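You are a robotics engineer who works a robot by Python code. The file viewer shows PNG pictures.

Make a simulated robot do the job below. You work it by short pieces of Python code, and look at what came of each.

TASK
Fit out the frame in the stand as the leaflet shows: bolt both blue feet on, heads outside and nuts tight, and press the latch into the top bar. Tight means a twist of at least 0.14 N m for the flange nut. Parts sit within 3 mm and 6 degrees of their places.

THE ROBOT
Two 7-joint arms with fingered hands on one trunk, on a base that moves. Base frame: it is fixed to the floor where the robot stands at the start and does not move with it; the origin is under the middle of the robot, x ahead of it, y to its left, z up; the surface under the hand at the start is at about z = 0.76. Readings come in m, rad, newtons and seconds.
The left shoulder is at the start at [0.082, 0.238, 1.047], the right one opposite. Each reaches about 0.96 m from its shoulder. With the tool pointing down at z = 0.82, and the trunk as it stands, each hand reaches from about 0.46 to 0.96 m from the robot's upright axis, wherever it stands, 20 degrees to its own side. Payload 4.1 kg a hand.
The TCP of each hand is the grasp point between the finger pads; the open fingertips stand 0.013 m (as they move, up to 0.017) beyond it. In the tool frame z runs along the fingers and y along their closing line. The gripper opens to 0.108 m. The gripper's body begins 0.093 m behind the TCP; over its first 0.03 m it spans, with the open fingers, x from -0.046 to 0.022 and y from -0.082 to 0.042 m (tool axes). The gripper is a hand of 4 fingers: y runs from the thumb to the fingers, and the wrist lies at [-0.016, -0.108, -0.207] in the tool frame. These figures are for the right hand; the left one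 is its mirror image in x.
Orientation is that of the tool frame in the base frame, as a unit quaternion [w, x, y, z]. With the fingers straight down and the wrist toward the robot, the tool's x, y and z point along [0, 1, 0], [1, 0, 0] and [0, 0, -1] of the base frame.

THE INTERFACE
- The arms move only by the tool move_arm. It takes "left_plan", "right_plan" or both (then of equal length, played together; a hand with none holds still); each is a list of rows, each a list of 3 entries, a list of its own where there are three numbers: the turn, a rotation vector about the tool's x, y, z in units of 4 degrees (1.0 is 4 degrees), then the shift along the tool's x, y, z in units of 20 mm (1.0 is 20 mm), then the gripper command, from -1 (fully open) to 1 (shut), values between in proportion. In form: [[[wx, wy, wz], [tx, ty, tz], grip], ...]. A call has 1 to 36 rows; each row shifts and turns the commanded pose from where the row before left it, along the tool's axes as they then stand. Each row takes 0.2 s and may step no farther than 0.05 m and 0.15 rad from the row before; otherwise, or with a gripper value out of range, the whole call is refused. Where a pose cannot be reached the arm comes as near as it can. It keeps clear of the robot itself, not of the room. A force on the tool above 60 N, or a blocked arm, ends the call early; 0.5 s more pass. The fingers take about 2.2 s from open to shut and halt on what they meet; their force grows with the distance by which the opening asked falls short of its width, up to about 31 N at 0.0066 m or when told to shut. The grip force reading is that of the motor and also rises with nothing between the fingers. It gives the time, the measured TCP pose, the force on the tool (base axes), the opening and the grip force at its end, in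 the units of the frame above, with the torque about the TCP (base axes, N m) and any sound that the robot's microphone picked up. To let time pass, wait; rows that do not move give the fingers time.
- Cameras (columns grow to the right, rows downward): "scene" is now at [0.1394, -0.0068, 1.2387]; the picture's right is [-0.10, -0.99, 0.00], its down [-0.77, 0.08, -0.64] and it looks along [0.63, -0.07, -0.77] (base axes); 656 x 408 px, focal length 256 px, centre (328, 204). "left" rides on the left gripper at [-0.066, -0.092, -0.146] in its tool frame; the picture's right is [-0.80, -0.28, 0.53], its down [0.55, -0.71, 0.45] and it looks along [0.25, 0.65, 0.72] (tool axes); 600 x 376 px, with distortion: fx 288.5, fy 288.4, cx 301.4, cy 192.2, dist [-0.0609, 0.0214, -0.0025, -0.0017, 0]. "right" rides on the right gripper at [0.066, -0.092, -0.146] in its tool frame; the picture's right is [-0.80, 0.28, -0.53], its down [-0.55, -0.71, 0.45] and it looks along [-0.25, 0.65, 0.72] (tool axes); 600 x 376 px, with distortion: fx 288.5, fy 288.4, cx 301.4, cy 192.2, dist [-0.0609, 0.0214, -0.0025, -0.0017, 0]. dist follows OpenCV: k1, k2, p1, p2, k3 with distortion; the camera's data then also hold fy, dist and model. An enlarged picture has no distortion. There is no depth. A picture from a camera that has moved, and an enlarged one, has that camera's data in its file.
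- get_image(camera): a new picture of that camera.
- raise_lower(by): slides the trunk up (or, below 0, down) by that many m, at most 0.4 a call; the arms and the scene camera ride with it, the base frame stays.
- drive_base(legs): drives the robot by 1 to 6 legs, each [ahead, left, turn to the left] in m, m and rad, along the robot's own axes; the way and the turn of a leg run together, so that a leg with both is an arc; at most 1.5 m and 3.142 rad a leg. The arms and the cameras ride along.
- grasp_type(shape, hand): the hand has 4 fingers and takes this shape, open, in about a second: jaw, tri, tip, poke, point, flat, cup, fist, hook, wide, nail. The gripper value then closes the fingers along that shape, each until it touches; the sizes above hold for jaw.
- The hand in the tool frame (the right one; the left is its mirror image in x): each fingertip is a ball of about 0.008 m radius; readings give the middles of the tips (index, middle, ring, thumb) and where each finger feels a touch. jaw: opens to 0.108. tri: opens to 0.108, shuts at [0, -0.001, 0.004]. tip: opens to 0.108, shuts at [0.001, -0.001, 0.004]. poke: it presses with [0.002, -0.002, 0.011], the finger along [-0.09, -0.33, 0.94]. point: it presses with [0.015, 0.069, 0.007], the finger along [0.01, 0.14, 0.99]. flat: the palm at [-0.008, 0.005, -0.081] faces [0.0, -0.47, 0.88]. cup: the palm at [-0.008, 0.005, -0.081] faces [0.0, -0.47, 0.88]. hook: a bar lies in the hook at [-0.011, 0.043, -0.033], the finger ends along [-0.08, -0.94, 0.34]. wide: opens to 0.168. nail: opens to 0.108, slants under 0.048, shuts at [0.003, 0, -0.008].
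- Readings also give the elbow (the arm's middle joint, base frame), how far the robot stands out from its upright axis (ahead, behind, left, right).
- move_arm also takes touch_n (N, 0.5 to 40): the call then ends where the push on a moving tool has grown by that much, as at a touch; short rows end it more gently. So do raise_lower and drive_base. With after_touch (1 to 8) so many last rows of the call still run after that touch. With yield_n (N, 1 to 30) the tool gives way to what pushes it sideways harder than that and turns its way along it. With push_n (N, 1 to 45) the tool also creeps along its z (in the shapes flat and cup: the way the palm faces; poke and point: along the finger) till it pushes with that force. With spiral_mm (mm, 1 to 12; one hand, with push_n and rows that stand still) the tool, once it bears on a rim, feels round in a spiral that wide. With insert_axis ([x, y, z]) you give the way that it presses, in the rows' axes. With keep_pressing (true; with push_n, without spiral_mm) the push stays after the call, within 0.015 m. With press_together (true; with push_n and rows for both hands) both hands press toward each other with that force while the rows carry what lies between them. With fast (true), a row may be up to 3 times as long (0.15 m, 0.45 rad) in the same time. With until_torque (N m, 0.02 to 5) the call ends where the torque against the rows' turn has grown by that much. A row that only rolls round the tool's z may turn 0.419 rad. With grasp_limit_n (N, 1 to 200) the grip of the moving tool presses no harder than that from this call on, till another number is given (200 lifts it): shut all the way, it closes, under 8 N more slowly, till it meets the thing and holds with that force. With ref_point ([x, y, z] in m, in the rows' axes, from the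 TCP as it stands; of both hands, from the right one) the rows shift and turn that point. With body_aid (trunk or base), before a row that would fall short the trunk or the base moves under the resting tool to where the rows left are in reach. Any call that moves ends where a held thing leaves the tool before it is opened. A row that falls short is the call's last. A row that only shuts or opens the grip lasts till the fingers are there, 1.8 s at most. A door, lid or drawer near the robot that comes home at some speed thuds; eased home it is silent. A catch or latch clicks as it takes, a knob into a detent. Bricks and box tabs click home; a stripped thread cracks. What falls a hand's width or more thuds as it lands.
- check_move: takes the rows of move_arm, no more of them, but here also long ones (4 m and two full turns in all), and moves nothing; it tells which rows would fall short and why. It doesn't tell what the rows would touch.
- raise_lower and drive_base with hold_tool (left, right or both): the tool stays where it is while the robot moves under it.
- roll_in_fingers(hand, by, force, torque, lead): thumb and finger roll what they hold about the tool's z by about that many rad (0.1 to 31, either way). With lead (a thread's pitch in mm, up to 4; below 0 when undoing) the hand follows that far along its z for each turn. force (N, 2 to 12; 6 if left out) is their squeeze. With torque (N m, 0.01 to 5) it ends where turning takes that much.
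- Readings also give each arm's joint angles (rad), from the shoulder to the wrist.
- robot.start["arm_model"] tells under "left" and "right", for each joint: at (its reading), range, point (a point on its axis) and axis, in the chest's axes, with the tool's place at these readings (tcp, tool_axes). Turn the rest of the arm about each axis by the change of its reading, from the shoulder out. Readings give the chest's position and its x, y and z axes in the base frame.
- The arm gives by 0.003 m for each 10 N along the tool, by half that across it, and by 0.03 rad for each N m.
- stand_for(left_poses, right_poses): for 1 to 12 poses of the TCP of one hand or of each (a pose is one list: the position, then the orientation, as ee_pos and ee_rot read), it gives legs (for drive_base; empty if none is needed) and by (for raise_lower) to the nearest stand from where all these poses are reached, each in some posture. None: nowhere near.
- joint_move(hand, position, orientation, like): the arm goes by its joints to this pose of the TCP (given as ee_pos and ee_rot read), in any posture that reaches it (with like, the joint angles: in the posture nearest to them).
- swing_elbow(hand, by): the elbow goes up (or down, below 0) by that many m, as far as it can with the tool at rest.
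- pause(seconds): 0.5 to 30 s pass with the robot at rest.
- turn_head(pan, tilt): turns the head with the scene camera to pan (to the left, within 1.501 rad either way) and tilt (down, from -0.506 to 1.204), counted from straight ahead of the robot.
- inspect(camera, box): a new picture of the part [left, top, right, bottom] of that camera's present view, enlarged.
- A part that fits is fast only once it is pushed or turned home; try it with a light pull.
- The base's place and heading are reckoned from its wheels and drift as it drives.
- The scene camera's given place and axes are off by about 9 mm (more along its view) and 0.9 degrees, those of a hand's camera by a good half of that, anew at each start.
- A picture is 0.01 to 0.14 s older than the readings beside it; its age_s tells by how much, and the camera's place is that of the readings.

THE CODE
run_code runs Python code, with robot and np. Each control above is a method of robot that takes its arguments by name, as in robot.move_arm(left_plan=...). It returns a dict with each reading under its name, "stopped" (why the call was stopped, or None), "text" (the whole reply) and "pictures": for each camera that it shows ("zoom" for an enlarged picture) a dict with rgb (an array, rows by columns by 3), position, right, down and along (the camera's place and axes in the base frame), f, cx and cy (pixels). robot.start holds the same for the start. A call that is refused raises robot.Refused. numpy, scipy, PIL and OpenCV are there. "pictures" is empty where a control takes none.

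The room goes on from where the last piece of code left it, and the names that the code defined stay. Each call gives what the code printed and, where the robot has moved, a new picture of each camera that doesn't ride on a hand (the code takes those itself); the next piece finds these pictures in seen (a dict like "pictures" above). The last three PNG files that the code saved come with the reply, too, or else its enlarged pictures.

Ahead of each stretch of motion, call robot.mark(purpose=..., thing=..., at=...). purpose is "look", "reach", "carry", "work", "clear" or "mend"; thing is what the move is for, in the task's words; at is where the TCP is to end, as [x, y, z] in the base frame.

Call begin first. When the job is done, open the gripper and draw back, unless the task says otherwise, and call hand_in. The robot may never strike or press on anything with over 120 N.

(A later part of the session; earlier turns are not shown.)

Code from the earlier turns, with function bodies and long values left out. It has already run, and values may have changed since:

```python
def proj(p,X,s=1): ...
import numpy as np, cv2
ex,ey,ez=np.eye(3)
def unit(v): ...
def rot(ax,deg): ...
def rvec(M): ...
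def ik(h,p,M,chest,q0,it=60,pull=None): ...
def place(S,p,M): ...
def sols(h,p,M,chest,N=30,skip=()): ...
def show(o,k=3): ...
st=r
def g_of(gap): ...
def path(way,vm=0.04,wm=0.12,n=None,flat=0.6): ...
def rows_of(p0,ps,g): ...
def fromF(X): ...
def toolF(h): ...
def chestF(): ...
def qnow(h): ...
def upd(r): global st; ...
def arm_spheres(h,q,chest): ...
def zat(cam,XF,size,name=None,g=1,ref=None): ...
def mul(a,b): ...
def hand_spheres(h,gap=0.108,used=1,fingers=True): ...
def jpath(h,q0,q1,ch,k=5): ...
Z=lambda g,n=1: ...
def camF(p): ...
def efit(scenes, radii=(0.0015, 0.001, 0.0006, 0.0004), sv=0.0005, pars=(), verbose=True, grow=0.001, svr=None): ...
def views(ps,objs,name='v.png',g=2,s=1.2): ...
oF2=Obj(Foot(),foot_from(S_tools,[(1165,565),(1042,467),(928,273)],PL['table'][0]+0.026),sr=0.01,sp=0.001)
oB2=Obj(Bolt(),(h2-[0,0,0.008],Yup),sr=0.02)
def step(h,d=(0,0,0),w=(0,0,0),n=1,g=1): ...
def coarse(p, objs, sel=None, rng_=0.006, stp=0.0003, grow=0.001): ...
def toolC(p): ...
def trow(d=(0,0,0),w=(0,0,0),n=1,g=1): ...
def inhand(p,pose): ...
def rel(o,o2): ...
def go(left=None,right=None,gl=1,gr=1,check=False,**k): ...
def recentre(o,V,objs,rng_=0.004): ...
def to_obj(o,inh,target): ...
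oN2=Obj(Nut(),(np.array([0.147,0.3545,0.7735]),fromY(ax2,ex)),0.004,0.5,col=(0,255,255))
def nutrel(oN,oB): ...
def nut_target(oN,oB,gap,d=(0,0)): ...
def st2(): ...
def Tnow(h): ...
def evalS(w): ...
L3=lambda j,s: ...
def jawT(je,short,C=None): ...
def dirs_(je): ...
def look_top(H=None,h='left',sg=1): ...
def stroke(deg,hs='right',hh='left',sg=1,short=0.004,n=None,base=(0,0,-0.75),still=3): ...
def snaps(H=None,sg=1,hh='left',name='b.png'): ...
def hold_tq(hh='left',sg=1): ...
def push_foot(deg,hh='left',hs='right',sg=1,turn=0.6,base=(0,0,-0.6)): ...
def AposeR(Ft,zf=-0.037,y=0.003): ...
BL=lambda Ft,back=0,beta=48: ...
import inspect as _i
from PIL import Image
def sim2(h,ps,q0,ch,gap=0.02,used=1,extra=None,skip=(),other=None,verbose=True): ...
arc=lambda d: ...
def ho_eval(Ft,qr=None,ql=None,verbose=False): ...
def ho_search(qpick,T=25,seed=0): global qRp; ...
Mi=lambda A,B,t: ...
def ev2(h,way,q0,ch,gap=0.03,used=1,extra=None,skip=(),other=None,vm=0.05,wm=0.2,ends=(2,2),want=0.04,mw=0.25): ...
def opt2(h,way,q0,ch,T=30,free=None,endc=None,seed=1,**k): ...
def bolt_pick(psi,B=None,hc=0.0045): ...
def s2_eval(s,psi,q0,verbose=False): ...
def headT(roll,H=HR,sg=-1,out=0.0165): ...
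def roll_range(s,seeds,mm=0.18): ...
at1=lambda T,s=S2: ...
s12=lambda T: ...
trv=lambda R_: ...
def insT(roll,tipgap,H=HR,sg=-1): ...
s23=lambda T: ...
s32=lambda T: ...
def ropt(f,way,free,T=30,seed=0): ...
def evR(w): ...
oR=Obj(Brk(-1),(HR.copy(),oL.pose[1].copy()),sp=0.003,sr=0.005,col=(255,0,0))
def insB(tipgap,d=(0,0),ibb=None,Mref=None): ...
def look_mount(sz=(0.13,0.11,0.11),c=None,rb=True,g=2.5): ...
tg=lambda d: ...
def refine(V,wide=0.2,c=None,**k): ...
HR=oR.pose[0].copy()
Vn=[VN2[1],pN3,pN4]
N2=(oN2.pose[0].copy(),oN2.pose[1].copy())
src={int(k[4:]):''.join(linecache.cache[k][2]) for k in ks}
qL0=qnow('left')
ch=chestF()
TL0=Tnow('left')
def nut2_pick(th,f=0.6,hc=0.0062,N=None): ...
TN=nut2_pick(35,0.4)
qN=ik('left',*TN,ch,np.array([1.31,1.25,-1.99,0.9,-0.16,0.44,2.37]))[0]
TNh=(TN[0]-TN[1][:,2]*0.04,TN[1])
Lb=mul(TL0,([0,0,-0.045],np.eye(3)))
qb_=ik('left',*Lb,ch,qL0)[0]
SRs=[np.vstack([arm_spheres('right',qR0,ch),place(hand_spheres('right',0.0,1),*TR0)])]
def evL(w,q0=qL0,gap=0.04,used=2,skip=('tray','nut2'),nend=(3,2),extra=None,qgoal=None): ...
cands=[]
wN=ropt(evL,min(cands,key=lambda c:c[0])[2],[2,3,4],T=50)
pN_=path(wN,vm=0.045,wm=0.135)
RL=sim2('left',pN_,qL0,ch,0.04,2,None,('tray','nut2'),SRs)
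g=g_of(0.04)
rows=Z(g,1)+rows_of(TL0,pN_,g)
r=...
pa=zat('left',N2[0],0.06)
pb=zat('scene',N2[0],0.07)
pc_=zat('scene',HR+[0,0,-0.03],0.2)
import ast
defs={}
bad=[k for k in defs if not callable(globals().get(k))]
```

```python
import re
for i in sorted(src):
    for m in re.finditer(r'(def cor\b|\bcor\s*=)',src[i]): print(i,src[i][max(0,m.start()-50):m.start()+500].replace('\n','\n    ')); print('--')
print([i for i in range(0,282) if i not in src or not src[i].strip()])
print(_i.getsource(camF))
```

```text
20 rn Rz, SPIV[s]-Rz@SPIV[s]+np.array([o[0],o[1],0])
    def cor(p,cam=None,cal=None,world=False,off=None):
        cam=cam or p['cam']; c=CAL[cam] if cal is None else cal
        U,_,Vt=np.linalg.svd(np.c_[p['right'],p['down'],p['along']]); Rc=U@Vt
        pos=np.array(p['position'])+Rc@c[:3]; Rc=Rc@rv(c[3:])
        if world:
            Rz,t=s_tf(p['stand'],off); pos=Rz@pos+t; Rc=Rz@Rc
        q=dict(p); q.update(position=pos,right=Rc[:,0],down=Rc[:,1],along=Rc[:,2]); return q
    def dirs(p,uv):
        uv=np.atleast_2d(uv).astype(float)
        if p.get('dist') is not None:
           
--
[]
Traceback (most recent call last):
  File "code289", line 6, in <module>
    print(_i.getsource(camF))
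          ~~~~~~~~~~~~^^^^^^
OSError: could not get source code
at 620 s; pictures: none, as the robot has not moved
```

```python
s_=src[20]; i0=s_.index('def cor('); i1=s_.index('def dirs('); exec(s_[i0:i1])
names=set()
for i in src: names|=set(re.findall(r'^def (\w+)\(',src[i],flags=re.M))
print([k for k in names if not callable(globals().get(k))])
lam=set()
for i in src: lam|=set(re.findall(r'(?:^|; )(\w+)\s*=\s*lambda',src[i],flags=re.M))
print([k for k in lam if not callable(globals().get(k))])
oN2.pose=N2; pa=zat('left',N2[0],0.06); pb=zat('scene',N2[0],0.07); pc_=zat('scene',HR+[0,0,-0.03],0.2)
for p in (pa,pb): p['sv']=0.001; p['dv0'],sc=coarse(p,[oN2],[oN2],rng_=0.005); p['dv']=p['dv0']; print(p['dv0'],sc)
views([pa,pb,pc_],[oN2],'a.png',g=2.5,s=1.1)
```

```text
['res', 'f']
['rect', 'A', 'f', 'g', 'sub']
[ 0.0001 -0.0014 -0.0002] 0.7388279310980507
[-0.0002  0.0002 -0.0003] 0.6818734573581051
at 620 s; pictures: a.png
```

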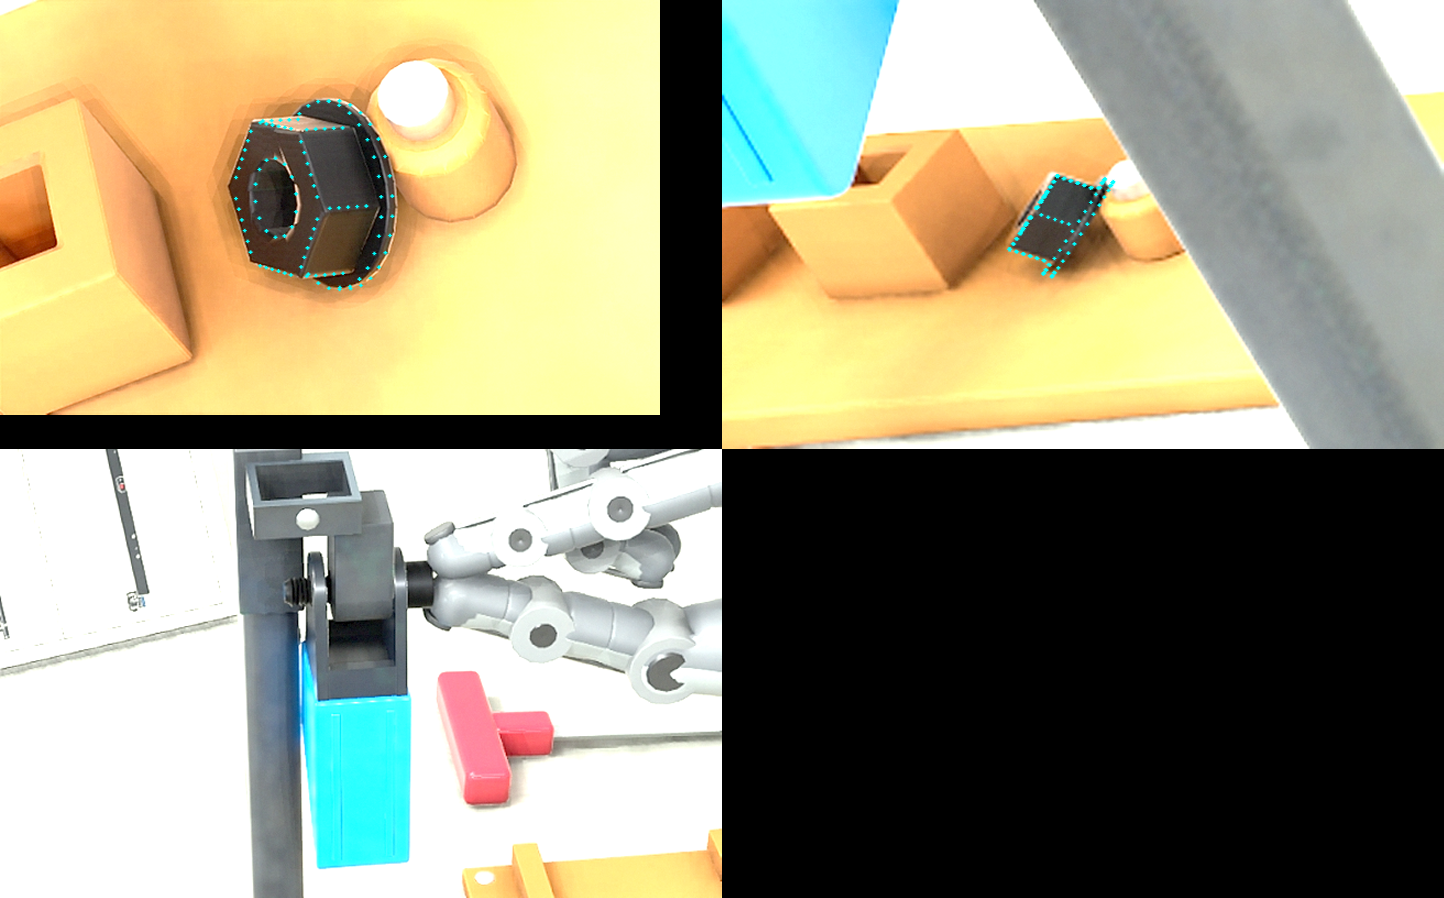

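```python
oN2.sp=0.002; oN2.sr=0.1; pa['sv']=0.001
efit([([pa,pb]+[Vn[0],Vn[2]],[oN2])],grow=-0.003,radii=(0.001,0.0006,0.0004,0.0003)); print(oN2.pose[1].round(2))
T0=toolC(pa); Nh=mul(T0,inhand(pa,oN2.pose)); TN=nut2_pick(35,0.45,N=Nh); T1=(TN[0]-TN[1][:,2]*0.007,TN[1])
r=go(left=(T0,path([T0,T1],n=9)),gl=g_of(0.021)); st2(); print(qnow('left'))
def look_n2(sz=0.05):
    pa=zat('left',oN2.pose[0],sz); pb=zat('scene',oN2.pose[0],0.07)
    for p in (pa,pb): p['sv']=0.001; p['dv0'],sc=coarse(p,[oN2],[oN2],rng_=0.004,grow=-0.004)
    oN2.sp=0.0005; oN2.sr=0.03; efit([([pa,pb],[oN2])],grow=-0.004,radii=(0.0008,0.0005,0.0003),verbose=False); views([pa,pb],[oN2],'a.png',g=2.5,s=1.1)
    ih=inhand(pa,oN2.pose); print('pinch point in hand',((ih[0]+ih[1][:,1]*0.0062)*1000).round(1),'axis',ih[1][:,1].round(3),'dv',[(p['dv']*1000).round(1) for p in (pa,pb)],st['left_fingertips']); return pa,ih
pa,ih=look_n2()
```

```text
Nut pos [0.1487 0.3592 0.7715] d [-0.79 -1.01  0.71] rot [ 0.57 -2.59 -0.89] +- [0.34 0.46 0.43] n [105, 87, 86, 102]
views [[0.29, -0.57, 0.52], [-0.29, 0.23, -0.1], [0.1, -0.33, 0.09], [-0.29, 0.43, -0.33]] {}
[[ 0.67 -0.13  0.73]
 [ 0.58  0.71 -0.4 ]
 [-0.47  0.69  0.55]]
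left gap 0.02 grip 0.1 F [-0.1  1.2 -0.3] T [0.048 0.015 0.   ] touch None
right gap 0.0 grip 7.0 F [ 0.2 -3.8  0.9] T [-0.001 -0.032 -0.03 ] touch None
622.2 None []
[ 1.025  1.253 -1.265  0.84  -0.942  0.609  2.772]
pinch point in hand [-0.6 -0.9 10.1] axis [ 0.574 -0.003 -0.819] dv [array([ 0.1, -1.5,  0.2]), array([-0.4,  0.4, -0. ])] [[-0.0008, 0.0168, 0.0041], [0.0095, -0.0048, -0.0505], [0.0267, -0.0073, -0.0594], [0.0015, -0.0193, 0.0031]]
at 622 s; pictures: scene, a.png
```

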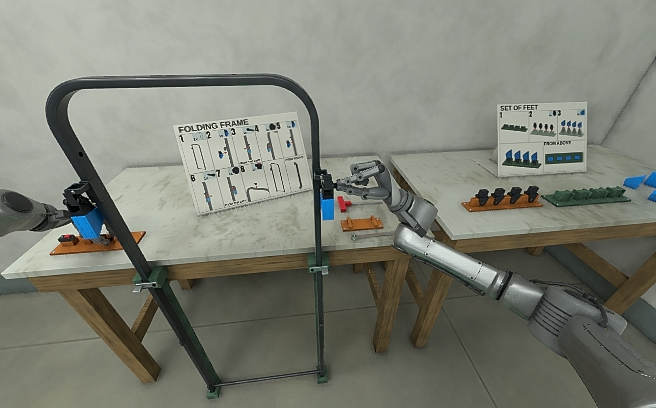

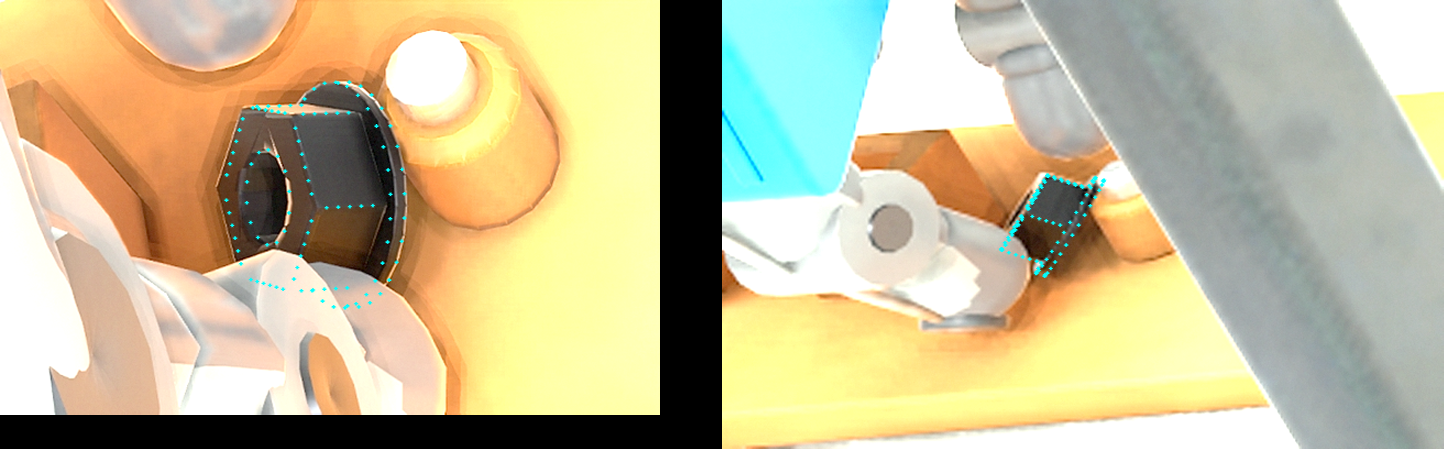

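```python
r=upd(robot.move_arm(left_plan=trow((0,-0.0004,0.0066),n=3,g=g_of(0.0195)),touch_n=2)); st2()
pa,ih=look_n2()
```

```text
left gap 0.0187 grip 0.0 F [-0.5 -0.9  1.9] T [-0.012  0.007 -0.01 ] touch [None, None, None, [0.0071, -0.0195, 0.012]]
right gap 0.0 grip 7.1 F [ 0.2 -1.3 -0.1] T [-0.032  0.001 -0.01 ] touch None
623.3 stopped in row 3 (left hand): the force on the tool changed by as much as was asked; the commanded pose now lies on the row's line, as far along as the tool got []
pinch point in hand [-1.  -1.   7.2] axis [ 0.572  0.005 -0.82 ] dv [array([ 1.1, -1.7,  0.8]), array([-0.6,  0.5, -0.1])] [[-0.0002, 0.0172, 0.0047], [0.0095, -0.0048, -0.0505], [0.0267, -0.0073, -0.0594], [0.0009, -0.0181, 0.0034]]
at 623 s; pictures: scene, a.png
```

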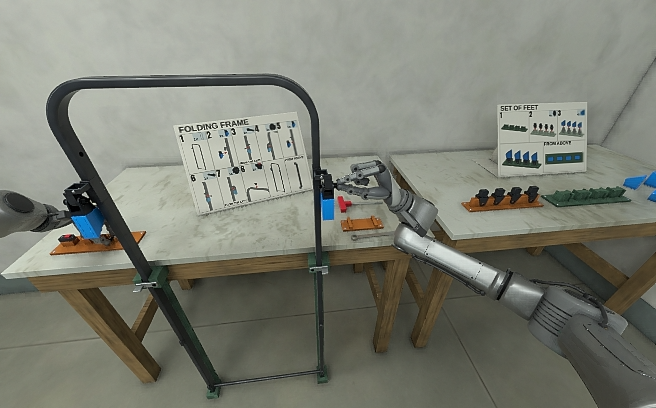

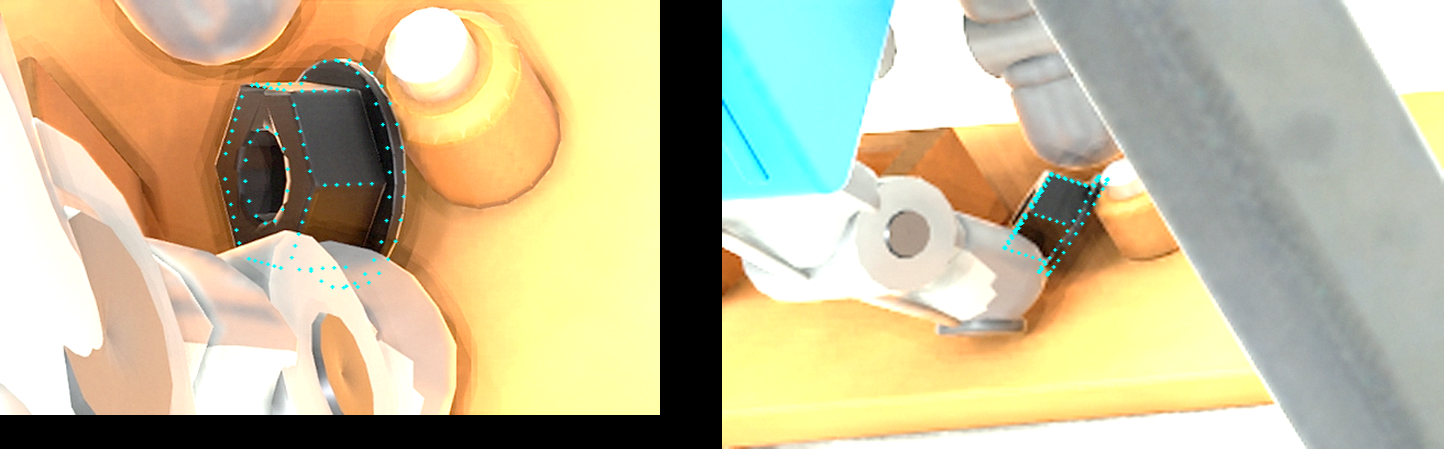

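```python
import cv2
def tips_overlay(ps,h='left',extra=(),name='a.png',g=2.0,T=None,tips=None):
    out=[]; T=toolC([p for p in ps if p['cam']==h][0]) if T is None else T; tips=st[h+'_fingertips'] if tips is None else tips
    for p in ps:
        pc=camF(p); im=np.clip(255*(p['rgb']/255.)**(1/g),0,255).astype(np.uint8).copy(); im=cv2.resize(im,None,fx=1.2,fy=1.2)
        for t,rad,col in [(tips[0],0.0075,(255,0,0)),(tips[3],0.0085,(255,0,0))]+[(e,0.0004,(0,255,0)) for e in extra]:
            X=T[0]+T[1]@np.array(t); uv=proj(pc,X)[0]*1.2; z=(X-pc['position'])@pc['along']; cv2.circle(im,(int(uv[0]),int(uv[1])),int(rad/z*pc['f']*1.2),col,1); cv2.circle(im,(int(uv[0]),int(uv[1])),2,col,-1)
        out.append(im)
    H_=max(i.shape[0] for i in out); Image.fromarray(np.hstack([np.pad(i,((0,H_-i.shape[0]),(0,0),(0,0))) for i in out])).save(name)
X=toolC(pa); Xc=X[0]+X[1]@[0,0,0.004]; p1=zat('left',Xc,0.075); p2=zat('scene',Xc,0.08)
tips_overlay([p1,p2],extra=[(-0.0003,-0.0006,0.004),(0.0071,-0.0195,0.012)])
print(X[0]+X[1]@[0.0071,-0.0195,0.012],X[1].round(2),oN2.pose[0],Xc)
```

```text
[0.1309 0.367  0.7684] [[-0.05  0.99  0.13]
 [ 0.98  0.08 -0.18]
 [-0.19  0.11 -0.97]] [0.1488 0.3586 0.7717] [0.1496 0.363  0.7798]
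at 623 s; pictures: a.png
```

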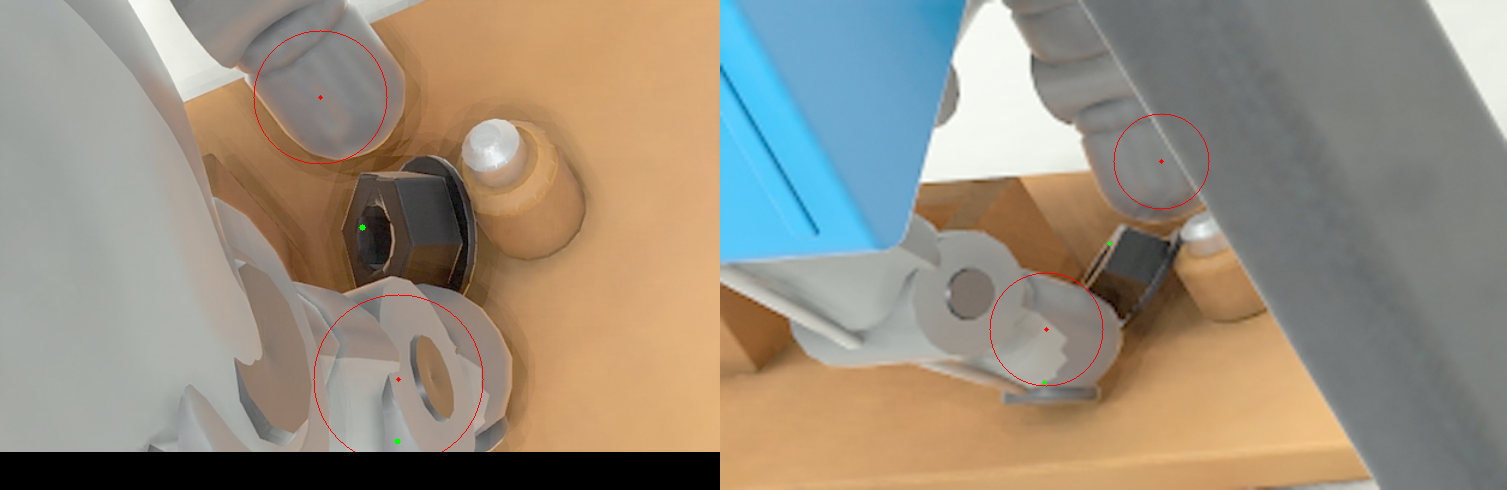

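```python
g=g_of(0.0185)
r=upd(robot.move_arm(left_plan=step('left',d=(0,-0.001,-0.0005),w=np.radians([7,2.3,0]),n=3,g=g),ref_point=[-0.0003,-0.0006,0.004])); st2()
p1=zat('left',Xc,0.06); p2=zat('scene',Xc,0.07); tips_overlay([p1,p2],extra=[(-0.0003,-0.0006,0.004)])
```

```text
left gap 0.0181 grip 0.0 F [ 0.3  0.5 -1.2] T [ 0.016  0.015 -0.01 ] touch None
right gap 0.0 grip 6.8 F [ 0.4 -1.6  0.5] T [-0.029 -0.009  0.02 ] touch None
624.4 None []
at 624 s; pictures: scene, a.png
```

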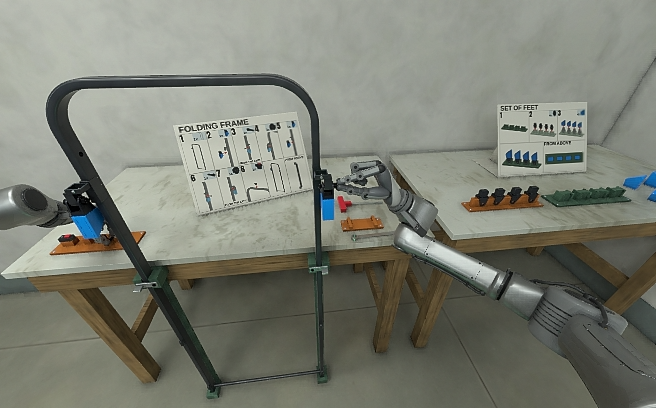

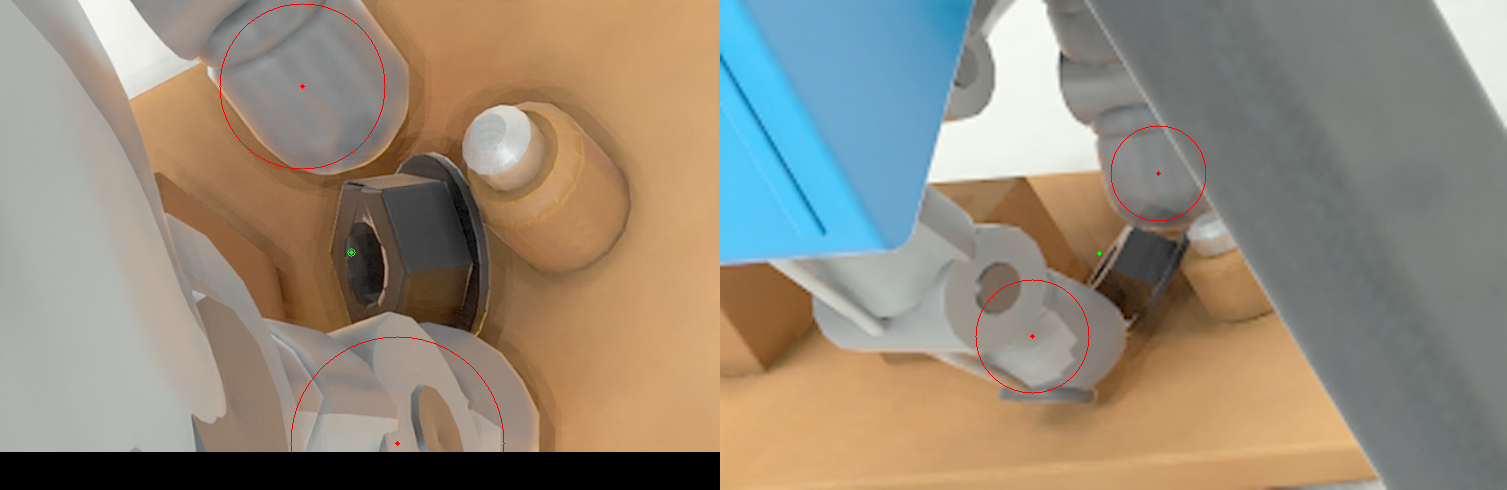

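```python
r=upd(robot.move_arm(left_plan=step('left',d=(0,-0.001,-0.0008),n=2,g=g)+Z(g,1)+Z(1,1),grasp_limit_n=7)); st2(); print(st['left_fingertips'])
p1=zat('left',Xc,0.06); p2=zat('scene',Xc,0.07); tips_overlay([p1,p2],extra=[(-0.0003,-0.0006,0.004)]+[t for t in (st['left_touch'] or []) if t is not None])
```

```text
left gap 0.0092 grip 6.6 F [0.6 0.1 0.6] T [ 0.009 -0.029 -0.01 ] touch [[-0.0012, 0.0055, 0.005], None, None, [-0.0013, -0.0078, 0.0044]]
right gap 0.0 grip 6.9 F [-0.6 -0.7 -0.2] T [ 0.013  0.025 -0.01 ] touch None
625.9 None []
[[-0.0012, 0.0106, 0.0047], [0.0091, -0.004, -0.0525], [0.0272, -0.0068, -0.0623], [-0.0005, -0.014, 0.0029]]
at 626 s; pictures: scene, a.png
```

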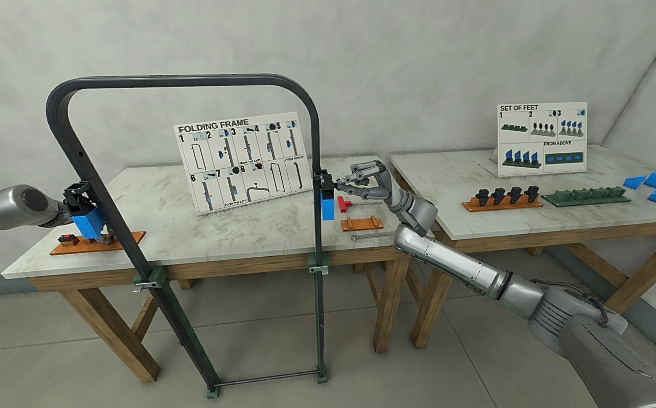

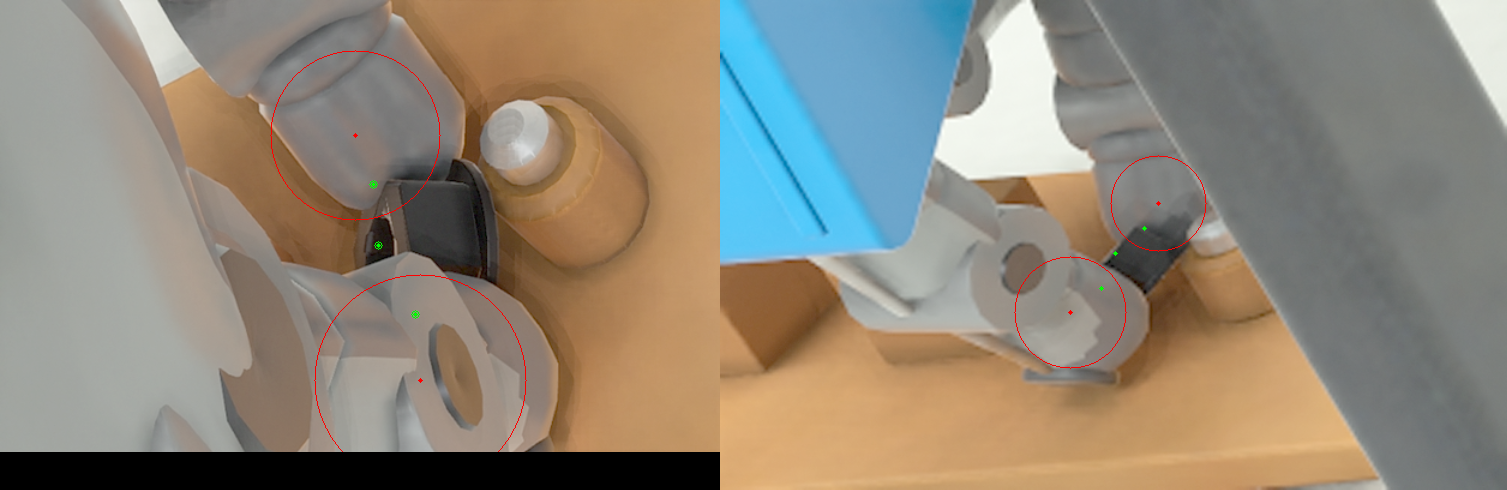

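```python
robot.mark(purpose='carry',thing='second flange nut',at=fromF(HR+[0,0.03,0]).tolist())
upd(robot.move_arm(left_plan=step('left',[0,0.001,0.005],n=2)+step('left',[-0.003,0.003,0.016],n=2))); st2()
X=Tnow('left'); a_=np.array([np.sin(np.radians(44)),0,-np.cos(np.radians(44))]); P0=np.array([-0.0012,-0.001,0.0047])-a_*0.006
Mn=np.c_[[0,1,0],a_,np.cross([0,1,0],a_)]; oN2.pose=mul(X,(P0,Mn)); oN2.sp=0.002; oN2.sr=0.15
pa=zat('left',oN2.pose[0],0.05); pb=zat('scene',oN2.pose[0],0.07); pa['sv']=0.0003; pb['sv']=0.002
print(recentre(oN2,[pa],[oN2],0.003)); pb['dv0'],sc=coarse(pb,[oN2],[oN2],rng_=0.003,grow=-0.005)
efit([([pa,pb],[oN2])],radii=(0.0008,0.0005,0.0003),grow=-0.005); views([pa,pb],[oN2],'a.png',g=2.5,s=1.1)
inN2=inhand(pa,oN2.pose); print((inN2[0]*1000).round(1),inN2[1].round(3),(1000*(inN2[0]+inN2[1][:,1]*0.006)).round(1))
```

```text
left gap 0.0086 grip 6.9 F [0.4 0.1 0.8] T [0.035 0.021 0.01 ] touch [[-0.0012, 0.0063, 0.0052], None, None, [-0.0007, -0.0072, 0.0035]]
right gap 0.0 grip 7.0 F [-0.7 -1.2 -0.8] T [-0.029 -0.009 -0.01 ] touch None
627.2 None []
[-0.0014 -0.0002 -0.001 ]
Nut pos [0.1426 0.3595 0.7964] d [-0.43  0.32  0.73] rot [ 2.95  2.21 -1.81] +- [0.7  0.79 0.82] n [66, 46]
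views [[0.02, -0.01, 0.04], [-1.51, 0.82, -1.01]] {}
[-5.1 -2.8  9.1] [[-0.032  0.656 -0.754]
 [ 0.999  0.05   0.001]
 [ 0.039 -0.753 -0.657]] [-1.2 -2.5  4.6]
at 627 s; pictures: scene, a.png
```

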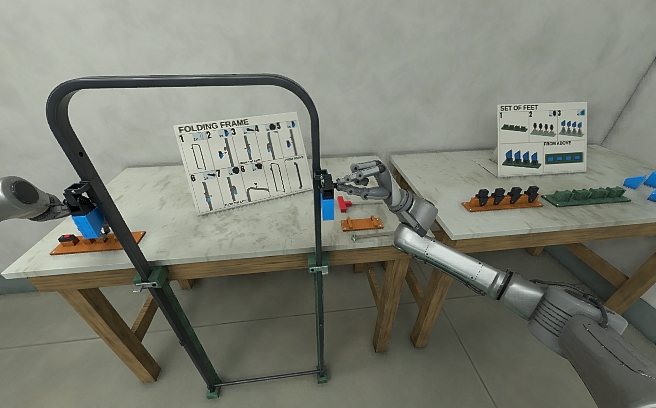

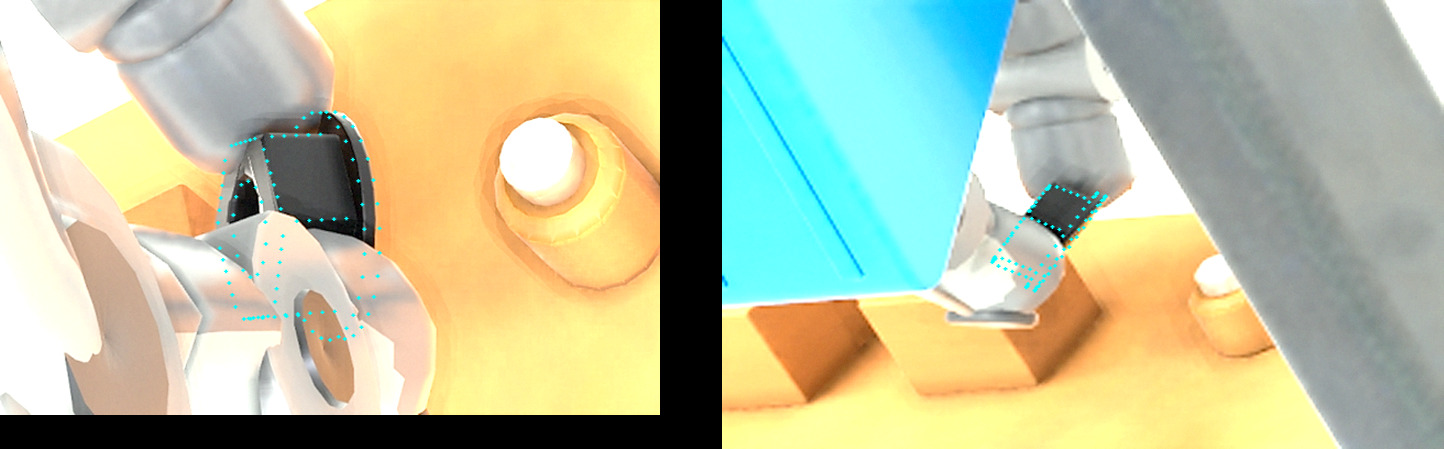

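```python
inN2=(inN2[0]+[0,0.0013,0],inN2[1]); TL0=toolC(pa); qL0=qnow('left'); qR0=qnow('right'); TR0=Tnow('right'); ch=chestF()
def nutT(gap,phi=5,d=(0,-0.001),inn=None,tipu=0.0203):
    inn=inN2 if inn is None else inn; a=inn[1][:,1]; y=unit(ey-a*a[1]); Mt=np.c_[y,a,np.cross(y,a)]; yw=rot(ey,-phi)@ez; M=np.c_[yw,ey,np.cross(yw,ey)]@Mt.T
    return (HR+[d[0],tipu+gap,d[1]]-M@inn[0],M)
T=nutT(0); print(T[0].round(4),T[1].round(2)); show(sols('left',*T,ch,N=25),5)
Tpre=nutT(0.014,d=(-0.008,-0.002)); qg=ik('left',*Tpre,ch,np.array([0.6,0.6,-0.6,1.9,-0.3,0.4,1.0]))[0]; print(qg.round(2),np.degrees(np.linalg.norm(rvec(Tpre[1]@TL0[1].T))))
SRs=[np.vstack([arm_spheres('right',qR0,ch),place(hand_spheres('right',0.02,1),*TR0)])]
jp=jpath('left',qL0,qg,ch,11)
wM=[TL0,(np.array([0.06,0.385,0.85]),Mi(TL0[1],Tpre[1],0.1)),(np.array([-0.10,0.30,0.89]),Mi(TL0[1],Tpre[1],0.35)),(np.array([-0.12,0.05,0.95]),Mi(TL0[1],Tpre[1],0.7)),(Tpre[0]+[-0.04,0.06,-0.008],Mi(TL0[1],Tpre[1],0.97)),Tpre]
f_=lambda w:evL(w,q0=qL0,gap=0.012,used=1,skip=('tray','nut2'),nend=(2,2))
print(f_(wM)); wM=ropt(f_,wM,[1,2,3],T=45)
pM=path(wM,vm=0.04,wm=0.13); RL=sim2('left',pM,qL0,ch,0.012,1,None,('tray','nut2'),SRs); print([round(float(r['ch'][0]),3) for r in RL]); print([round(float(r['m']),2) for r in RL]); print([round(float(r['ca'][0]),3) for r in RL])
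```

```text
[-0.0022 -0.2267  0.9957] [[ 0.75 -0.09  0.65]
 [ 0.66  0.05 -0.75]
 [ 0.03  0.99  0.09]]
   [ 0.4   0.17 -0.52  1.89  0.07  0.21  0.35] m 0.57 (0.119, 'footR') body 0.15 elbow [-0.37  0.09  0.7 ]
   [ 0.39  0.1  -0.46  1.82 -0.27  0.27  0.66] m 0.50 (0.109, 'clR') body 0.13 elbow [-0.38  0.06  0.7 ]
   [ 0.39  0.08 -0.43  1.8  -0.37  0.3   0.74] m 0.48 (0.103, 'clR') body 0.13 elbow [-0.38  0.06  0.7 ]
   [ 0.5   0.42 -0.61  2.08  1.35  0.23 -0.74] m 0.43 (0.119, 'footR') body 0.23 elbow [-0.33  0.17  0.75]
   [ 0.44  0.29 -0.31  2.01  2.45 -0.15 -1.82] m 0.42 (0.119, 'footR') body 0.19 elbow [-0.35  0.14  0.72]
[ 0.36  0.12 -0.44  1.85 -0.33  0.29  0.73] 101.15079315570155
62.14619191448765
iters 268 cost 62.15 -> 5.64 [[0.144, 0.365, 0.805], [0.072, 0.396, 0.829], [-0.099, 0.224, 0.82], [-0.108, 0.012, 0.928], [-0.05, -0.153, 0.987], [-0.01, -0.213, 0.995]]
left n 27 err 0.0001 margin 0.15 arm (0.07, 'footL', 0) hand (0.002, 'brR', 26) obj (9.0, '', 0) body 0.119 mutual 0.053 maxdq 0.23 q end [ 0.35  0.06 -0.38  1.81 -0.53  0.34  0.9 ]
[0.007, 0.016, 0.022, 0.034, 0.052, 0.056, 0.064, 0.077, 0.053, 0.047, 0.054, 0.053, 0.056, 0.064, 0.084, 0.109, 0.133, 0.16, 0.176, 0.174, 0.137, 0.1, 0.069, 0.042, 0.021, 0.007, 0.002]
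[0.15, 0.26, 0.4, 0.56, 0.72, 0.84, 0.92, 1.01, 0.99, 0.83, 0.7, 0.62, 0.57, 0.51, 0.45, 0.4, 0.36, 0.33, 0.33, 0.35, 0.39, 0.46, 0.53, 0.54, 0.5, 0.48, 0.46]
[0.07, 0.088, 0.111, 0.133, 0.152, 0.165, 0.165, 0.16, 0.155, 0.153, 0.154, 0.152, 0.149, 0.148, 0.148, 0.148, 0.152, 0.161, 0.174, 0.189, 0.2, 0.201, 0.167, 0.142, 0.123, 0.111, 0.105]
at 627 s; pictures: 1434_zoom.png
```

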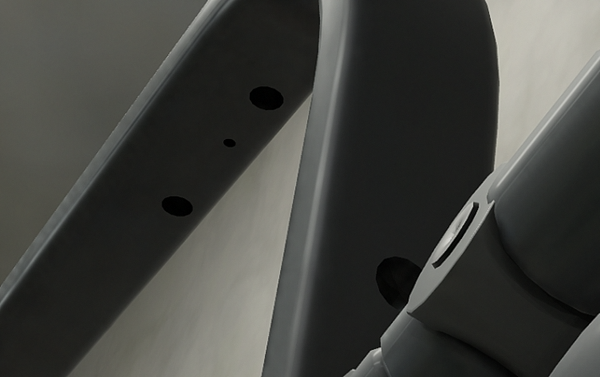

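```python
RP=np.array([0.0028,-0.0008,0.0]); GO=g_of(0.0175)
MR=headT(188)[1]; TRh=(HR+[0,-0.0155,-0.0008]-MR@RP,MR); n=len(pM)
pR=[TR0]*(n-9)+path([TR0,(TRh[0]+[0,-0.01,0],MR),TRh],n=9)
upd(robot.grasp_type(shape='nail',hand='right'))
robot.mark(purpose='carry',thing='second flange nut',at=fromF(Tpre[0]).tolist())
r=go(left=(TL0,pM),right=(TR0,pR),gl=1,gr=g_of(0.019),check=True); st2(); print(qnow('left'),qnow('right'))
objs=[oR,oF2,oB2,oN2]; oB2.pose=(HR+[0,-0.0115,-0.001],np.diag([1,-1,-1.])); oF2.pose=(HR+[0,0.001,-0.002],rot(ey,2))
def look_catch(sz=(0.1,0.08,0.09),g=2.5,rn=True):
    V=[zat(k,HR+[0,du,0],s_) for k,s_,du in zip(('scene','left','right'),sz,(0.008,0.022,-0.012))]
    if look_catch.inn is not None: oN2.pose=mul(toolC(V[1]),look_catch.inn)
    for p in V: p['sv']=0.001 if p['cam']=='scene' else 0.002; p['dv0'],sc=coarse(p,objs,[oR],rng_=0.005)
    if look_catch.inn is not None: oN2.pose=(oN2.pose[0]-V[1]['dv0'],oN2.pose[1])
    if rn: print('recentre',(recentre(oN2,V[:2],objs,0.0025)*1000).round(1))
    Vw=[zat(k,HR+[0,0,-0.03],0.22) for k in ('scene','left')]
    for p,q in zip(Vw,V): p['dv0']=q['dv0']; p['sv']=q['sv']
    efit([(V+Vw,objs)],grow=-0.004,radii=(0.0012,0.0008,0.0005,0.0003),verbose=False); views(V+Vw[:1],objs,'a.png',g=g,s=1.1)
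    if look_catch.inn is not None: look_catch.inn=inhand(V[1],oN2.pose)
    print('foot',rel(oF2,oR),'head',((oB2.pose[0]-oR.pose[0])*1000).round(1)); print(nutrel(oN2,oB2)); print('head in right',(inhand(V[2],oB2.pose)[0]*1000).round(1),'dv',[(p['dv']*1000).round(1).tolist() for p in V]); return V
look_catch.inn=inN2; oN2.sp=0.002; oN2.sr=0.1; oR.sr=0.002; oB2.sr=0.03
V=look_catch(sz=(0.12,0.1,0.09))
```

```text
every row is in reach
left gap 0.0078 grip 7.3 F [-0.2  0.  -0.4] T [ 0.012 -0.007  0.   ] touch [[-0.001, 0.0059, 0.0036], None, None, [-0.0015, -0.0064, 0.0034]]
right gap 0.019 grip 0.2 F [-1.   0.3 -1.3] T [-0.03 -0.04  0.02] touch None
634.7 None []
[ 0.344  0.059 -0.38   1.803 -0.543  0.358  0.899] [ 0.705  0.747 -0.773  1.559  0.253  0.925  1.204]
recentre [ 3.2 -0.9  0.8]
foot (array([ 0.16,  0.87, -2.42]), array([0.13, 1.24, 0.21])) head [  0.  -11.5  -1.1]
('nut face - tip', array([-3.45, 13.73, -6.3 ]), 'nut axis n,z deg', array([-2.37,  2.87]), 'bolt axis', array([-0.86,  0.1 ]))
head in right [-0.7 -1.4  6.5] dv [[-0.5, -0.0, -0.3], [0.2, -1.1, 1.1], [0.9, 0.3, -0.8]]
at 635 s; pictures: scene, a.png
```

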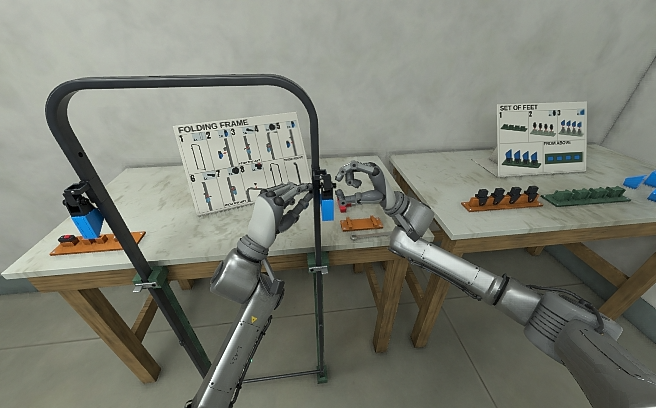

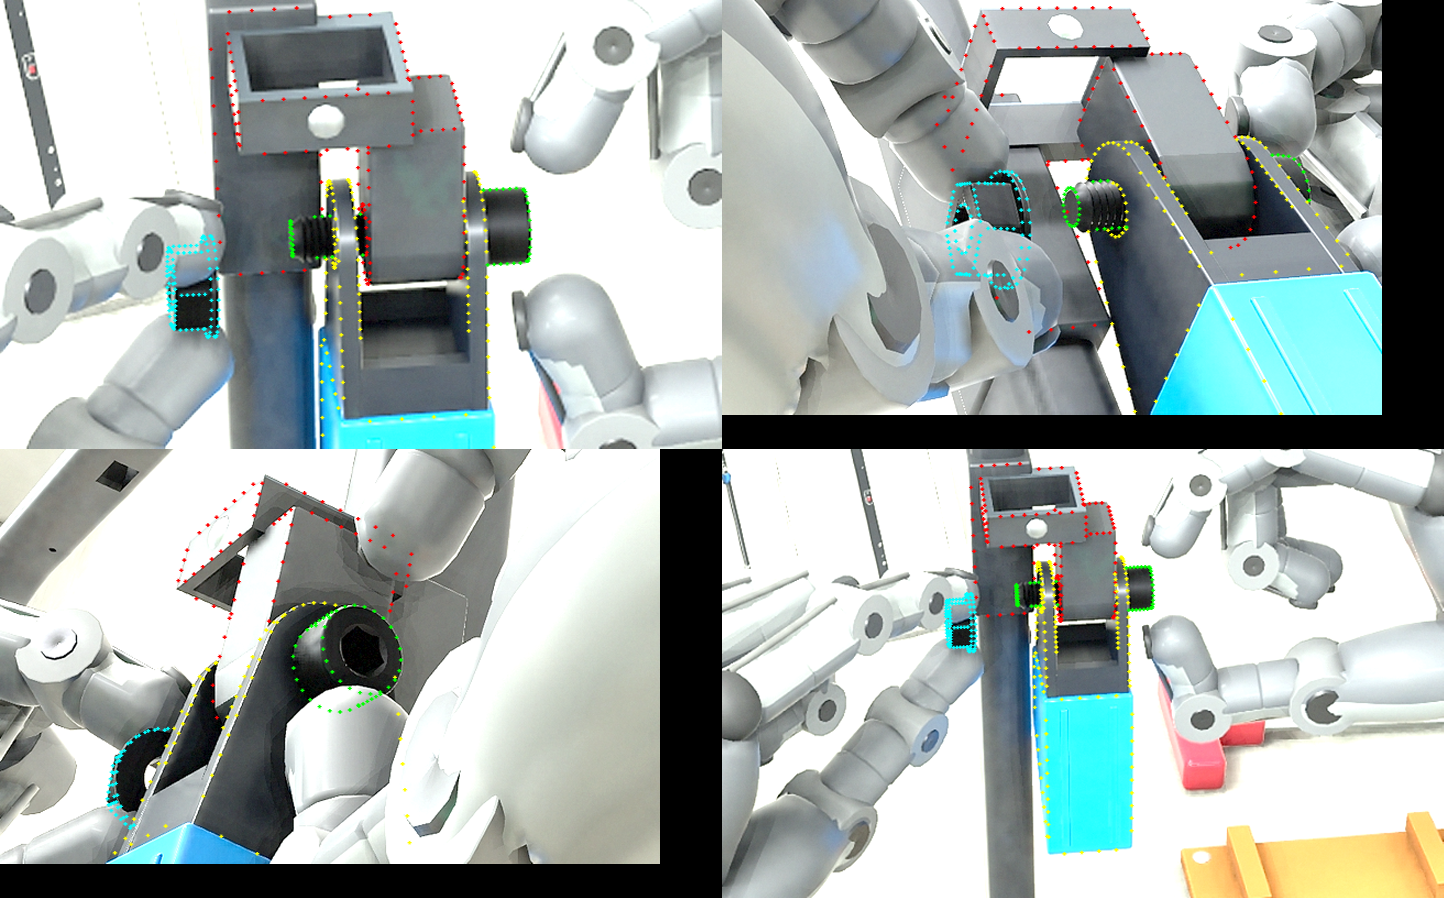

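```python
print(st['right_fingertips']); ihb=inhand(V[2],oB2.pose)
p1=zat('right',HR+[0,-0.022,0],0.1); p2=zat('scene',HR+[0,-0.022,0],0.1)
tips_overlay([p1,p2],h='right',extra=[ihb[0]+ihb[1][:,1]*0.008,ihb[0]+ihb[1][:,1]*0.015],g=2.2)
```

```text
[[0.002, 0.017, -0.0083], [-0.0086, -0.0038, -0.0512], [-0.0268, -0.0078, -0.0604], [0.0009, -0.0178, -0.0094]]
at 635 s; pictures: a.png
```

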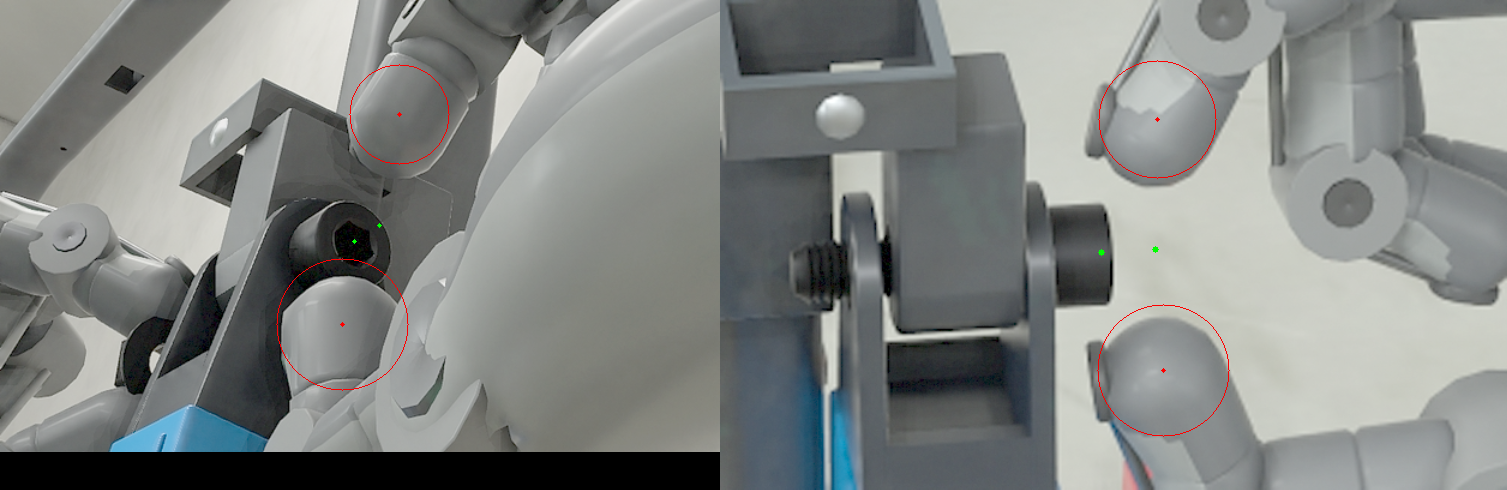

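```python
RP=np.array([0.0022,-0.0005,0.0]); inN2=look_catch.inn
T0,T1=to_obj(oN2,inN2,nut_target(oN2,oB2,0.003,d=(0,-0.0003))); d=T1[0]-T0[0]; print(d*1000,np.degrees(rvec(T1[1]@T0[1].T)))
psL=path([T0,(T0[0]+d*[0.7,0.45,0.7],T1[1]),T1],n=7)
robot.mark(purpose='carry',thing='second flange nut',at=fromF(T1[0]).tolist())
r=upd(robot.move_arm(left_plan=rows_of(T0,psL,1),right_plan=trow((-0.0019,0,0.0048),n=4,g=GO)+Z(GO,3),touch_n=2.5)); st2()
V=look_catch()
```

```text
[  3.9381 -10.5307   5.4012] [-2.8675 -0.     -2.3734]
left gap 0.0071 grip 6.8 F [ 0.   0.5 -1. ] T [-0.038 -0.012  0.02 ] touch [[-0.0015, 0.0066, 0.0056], None, None, [-0.0016, -0.0071, 0.0036]]
right gap 0.0176 grip 0.0 F [0.1 0.3 0.2] T [ 0.003 -0.01   0.01 ] touch None
636.6 None []
recentre [-1.2  0.1 -0.8]
foot (array([ 0.12,  0.86, -2.47]), array([0.19, 1.08, 0.16])) head [  0.2 -11.6  -1.3]
('nut face - tip', array([-2.52,  2.93,  0.85]), 'nut axis n,z deg', array([ 2.64, -0.79]), 'bolt axis', array([-2.05,  1.16]))
head in right [ 1.7 -2.2  3.3] dv [[-0.1, -0.1, -0.3], [-0.9, -1.3, 1.6], [3.3, 2.6, -2.0]]
at 637 s; pictures: scene, a.png
```

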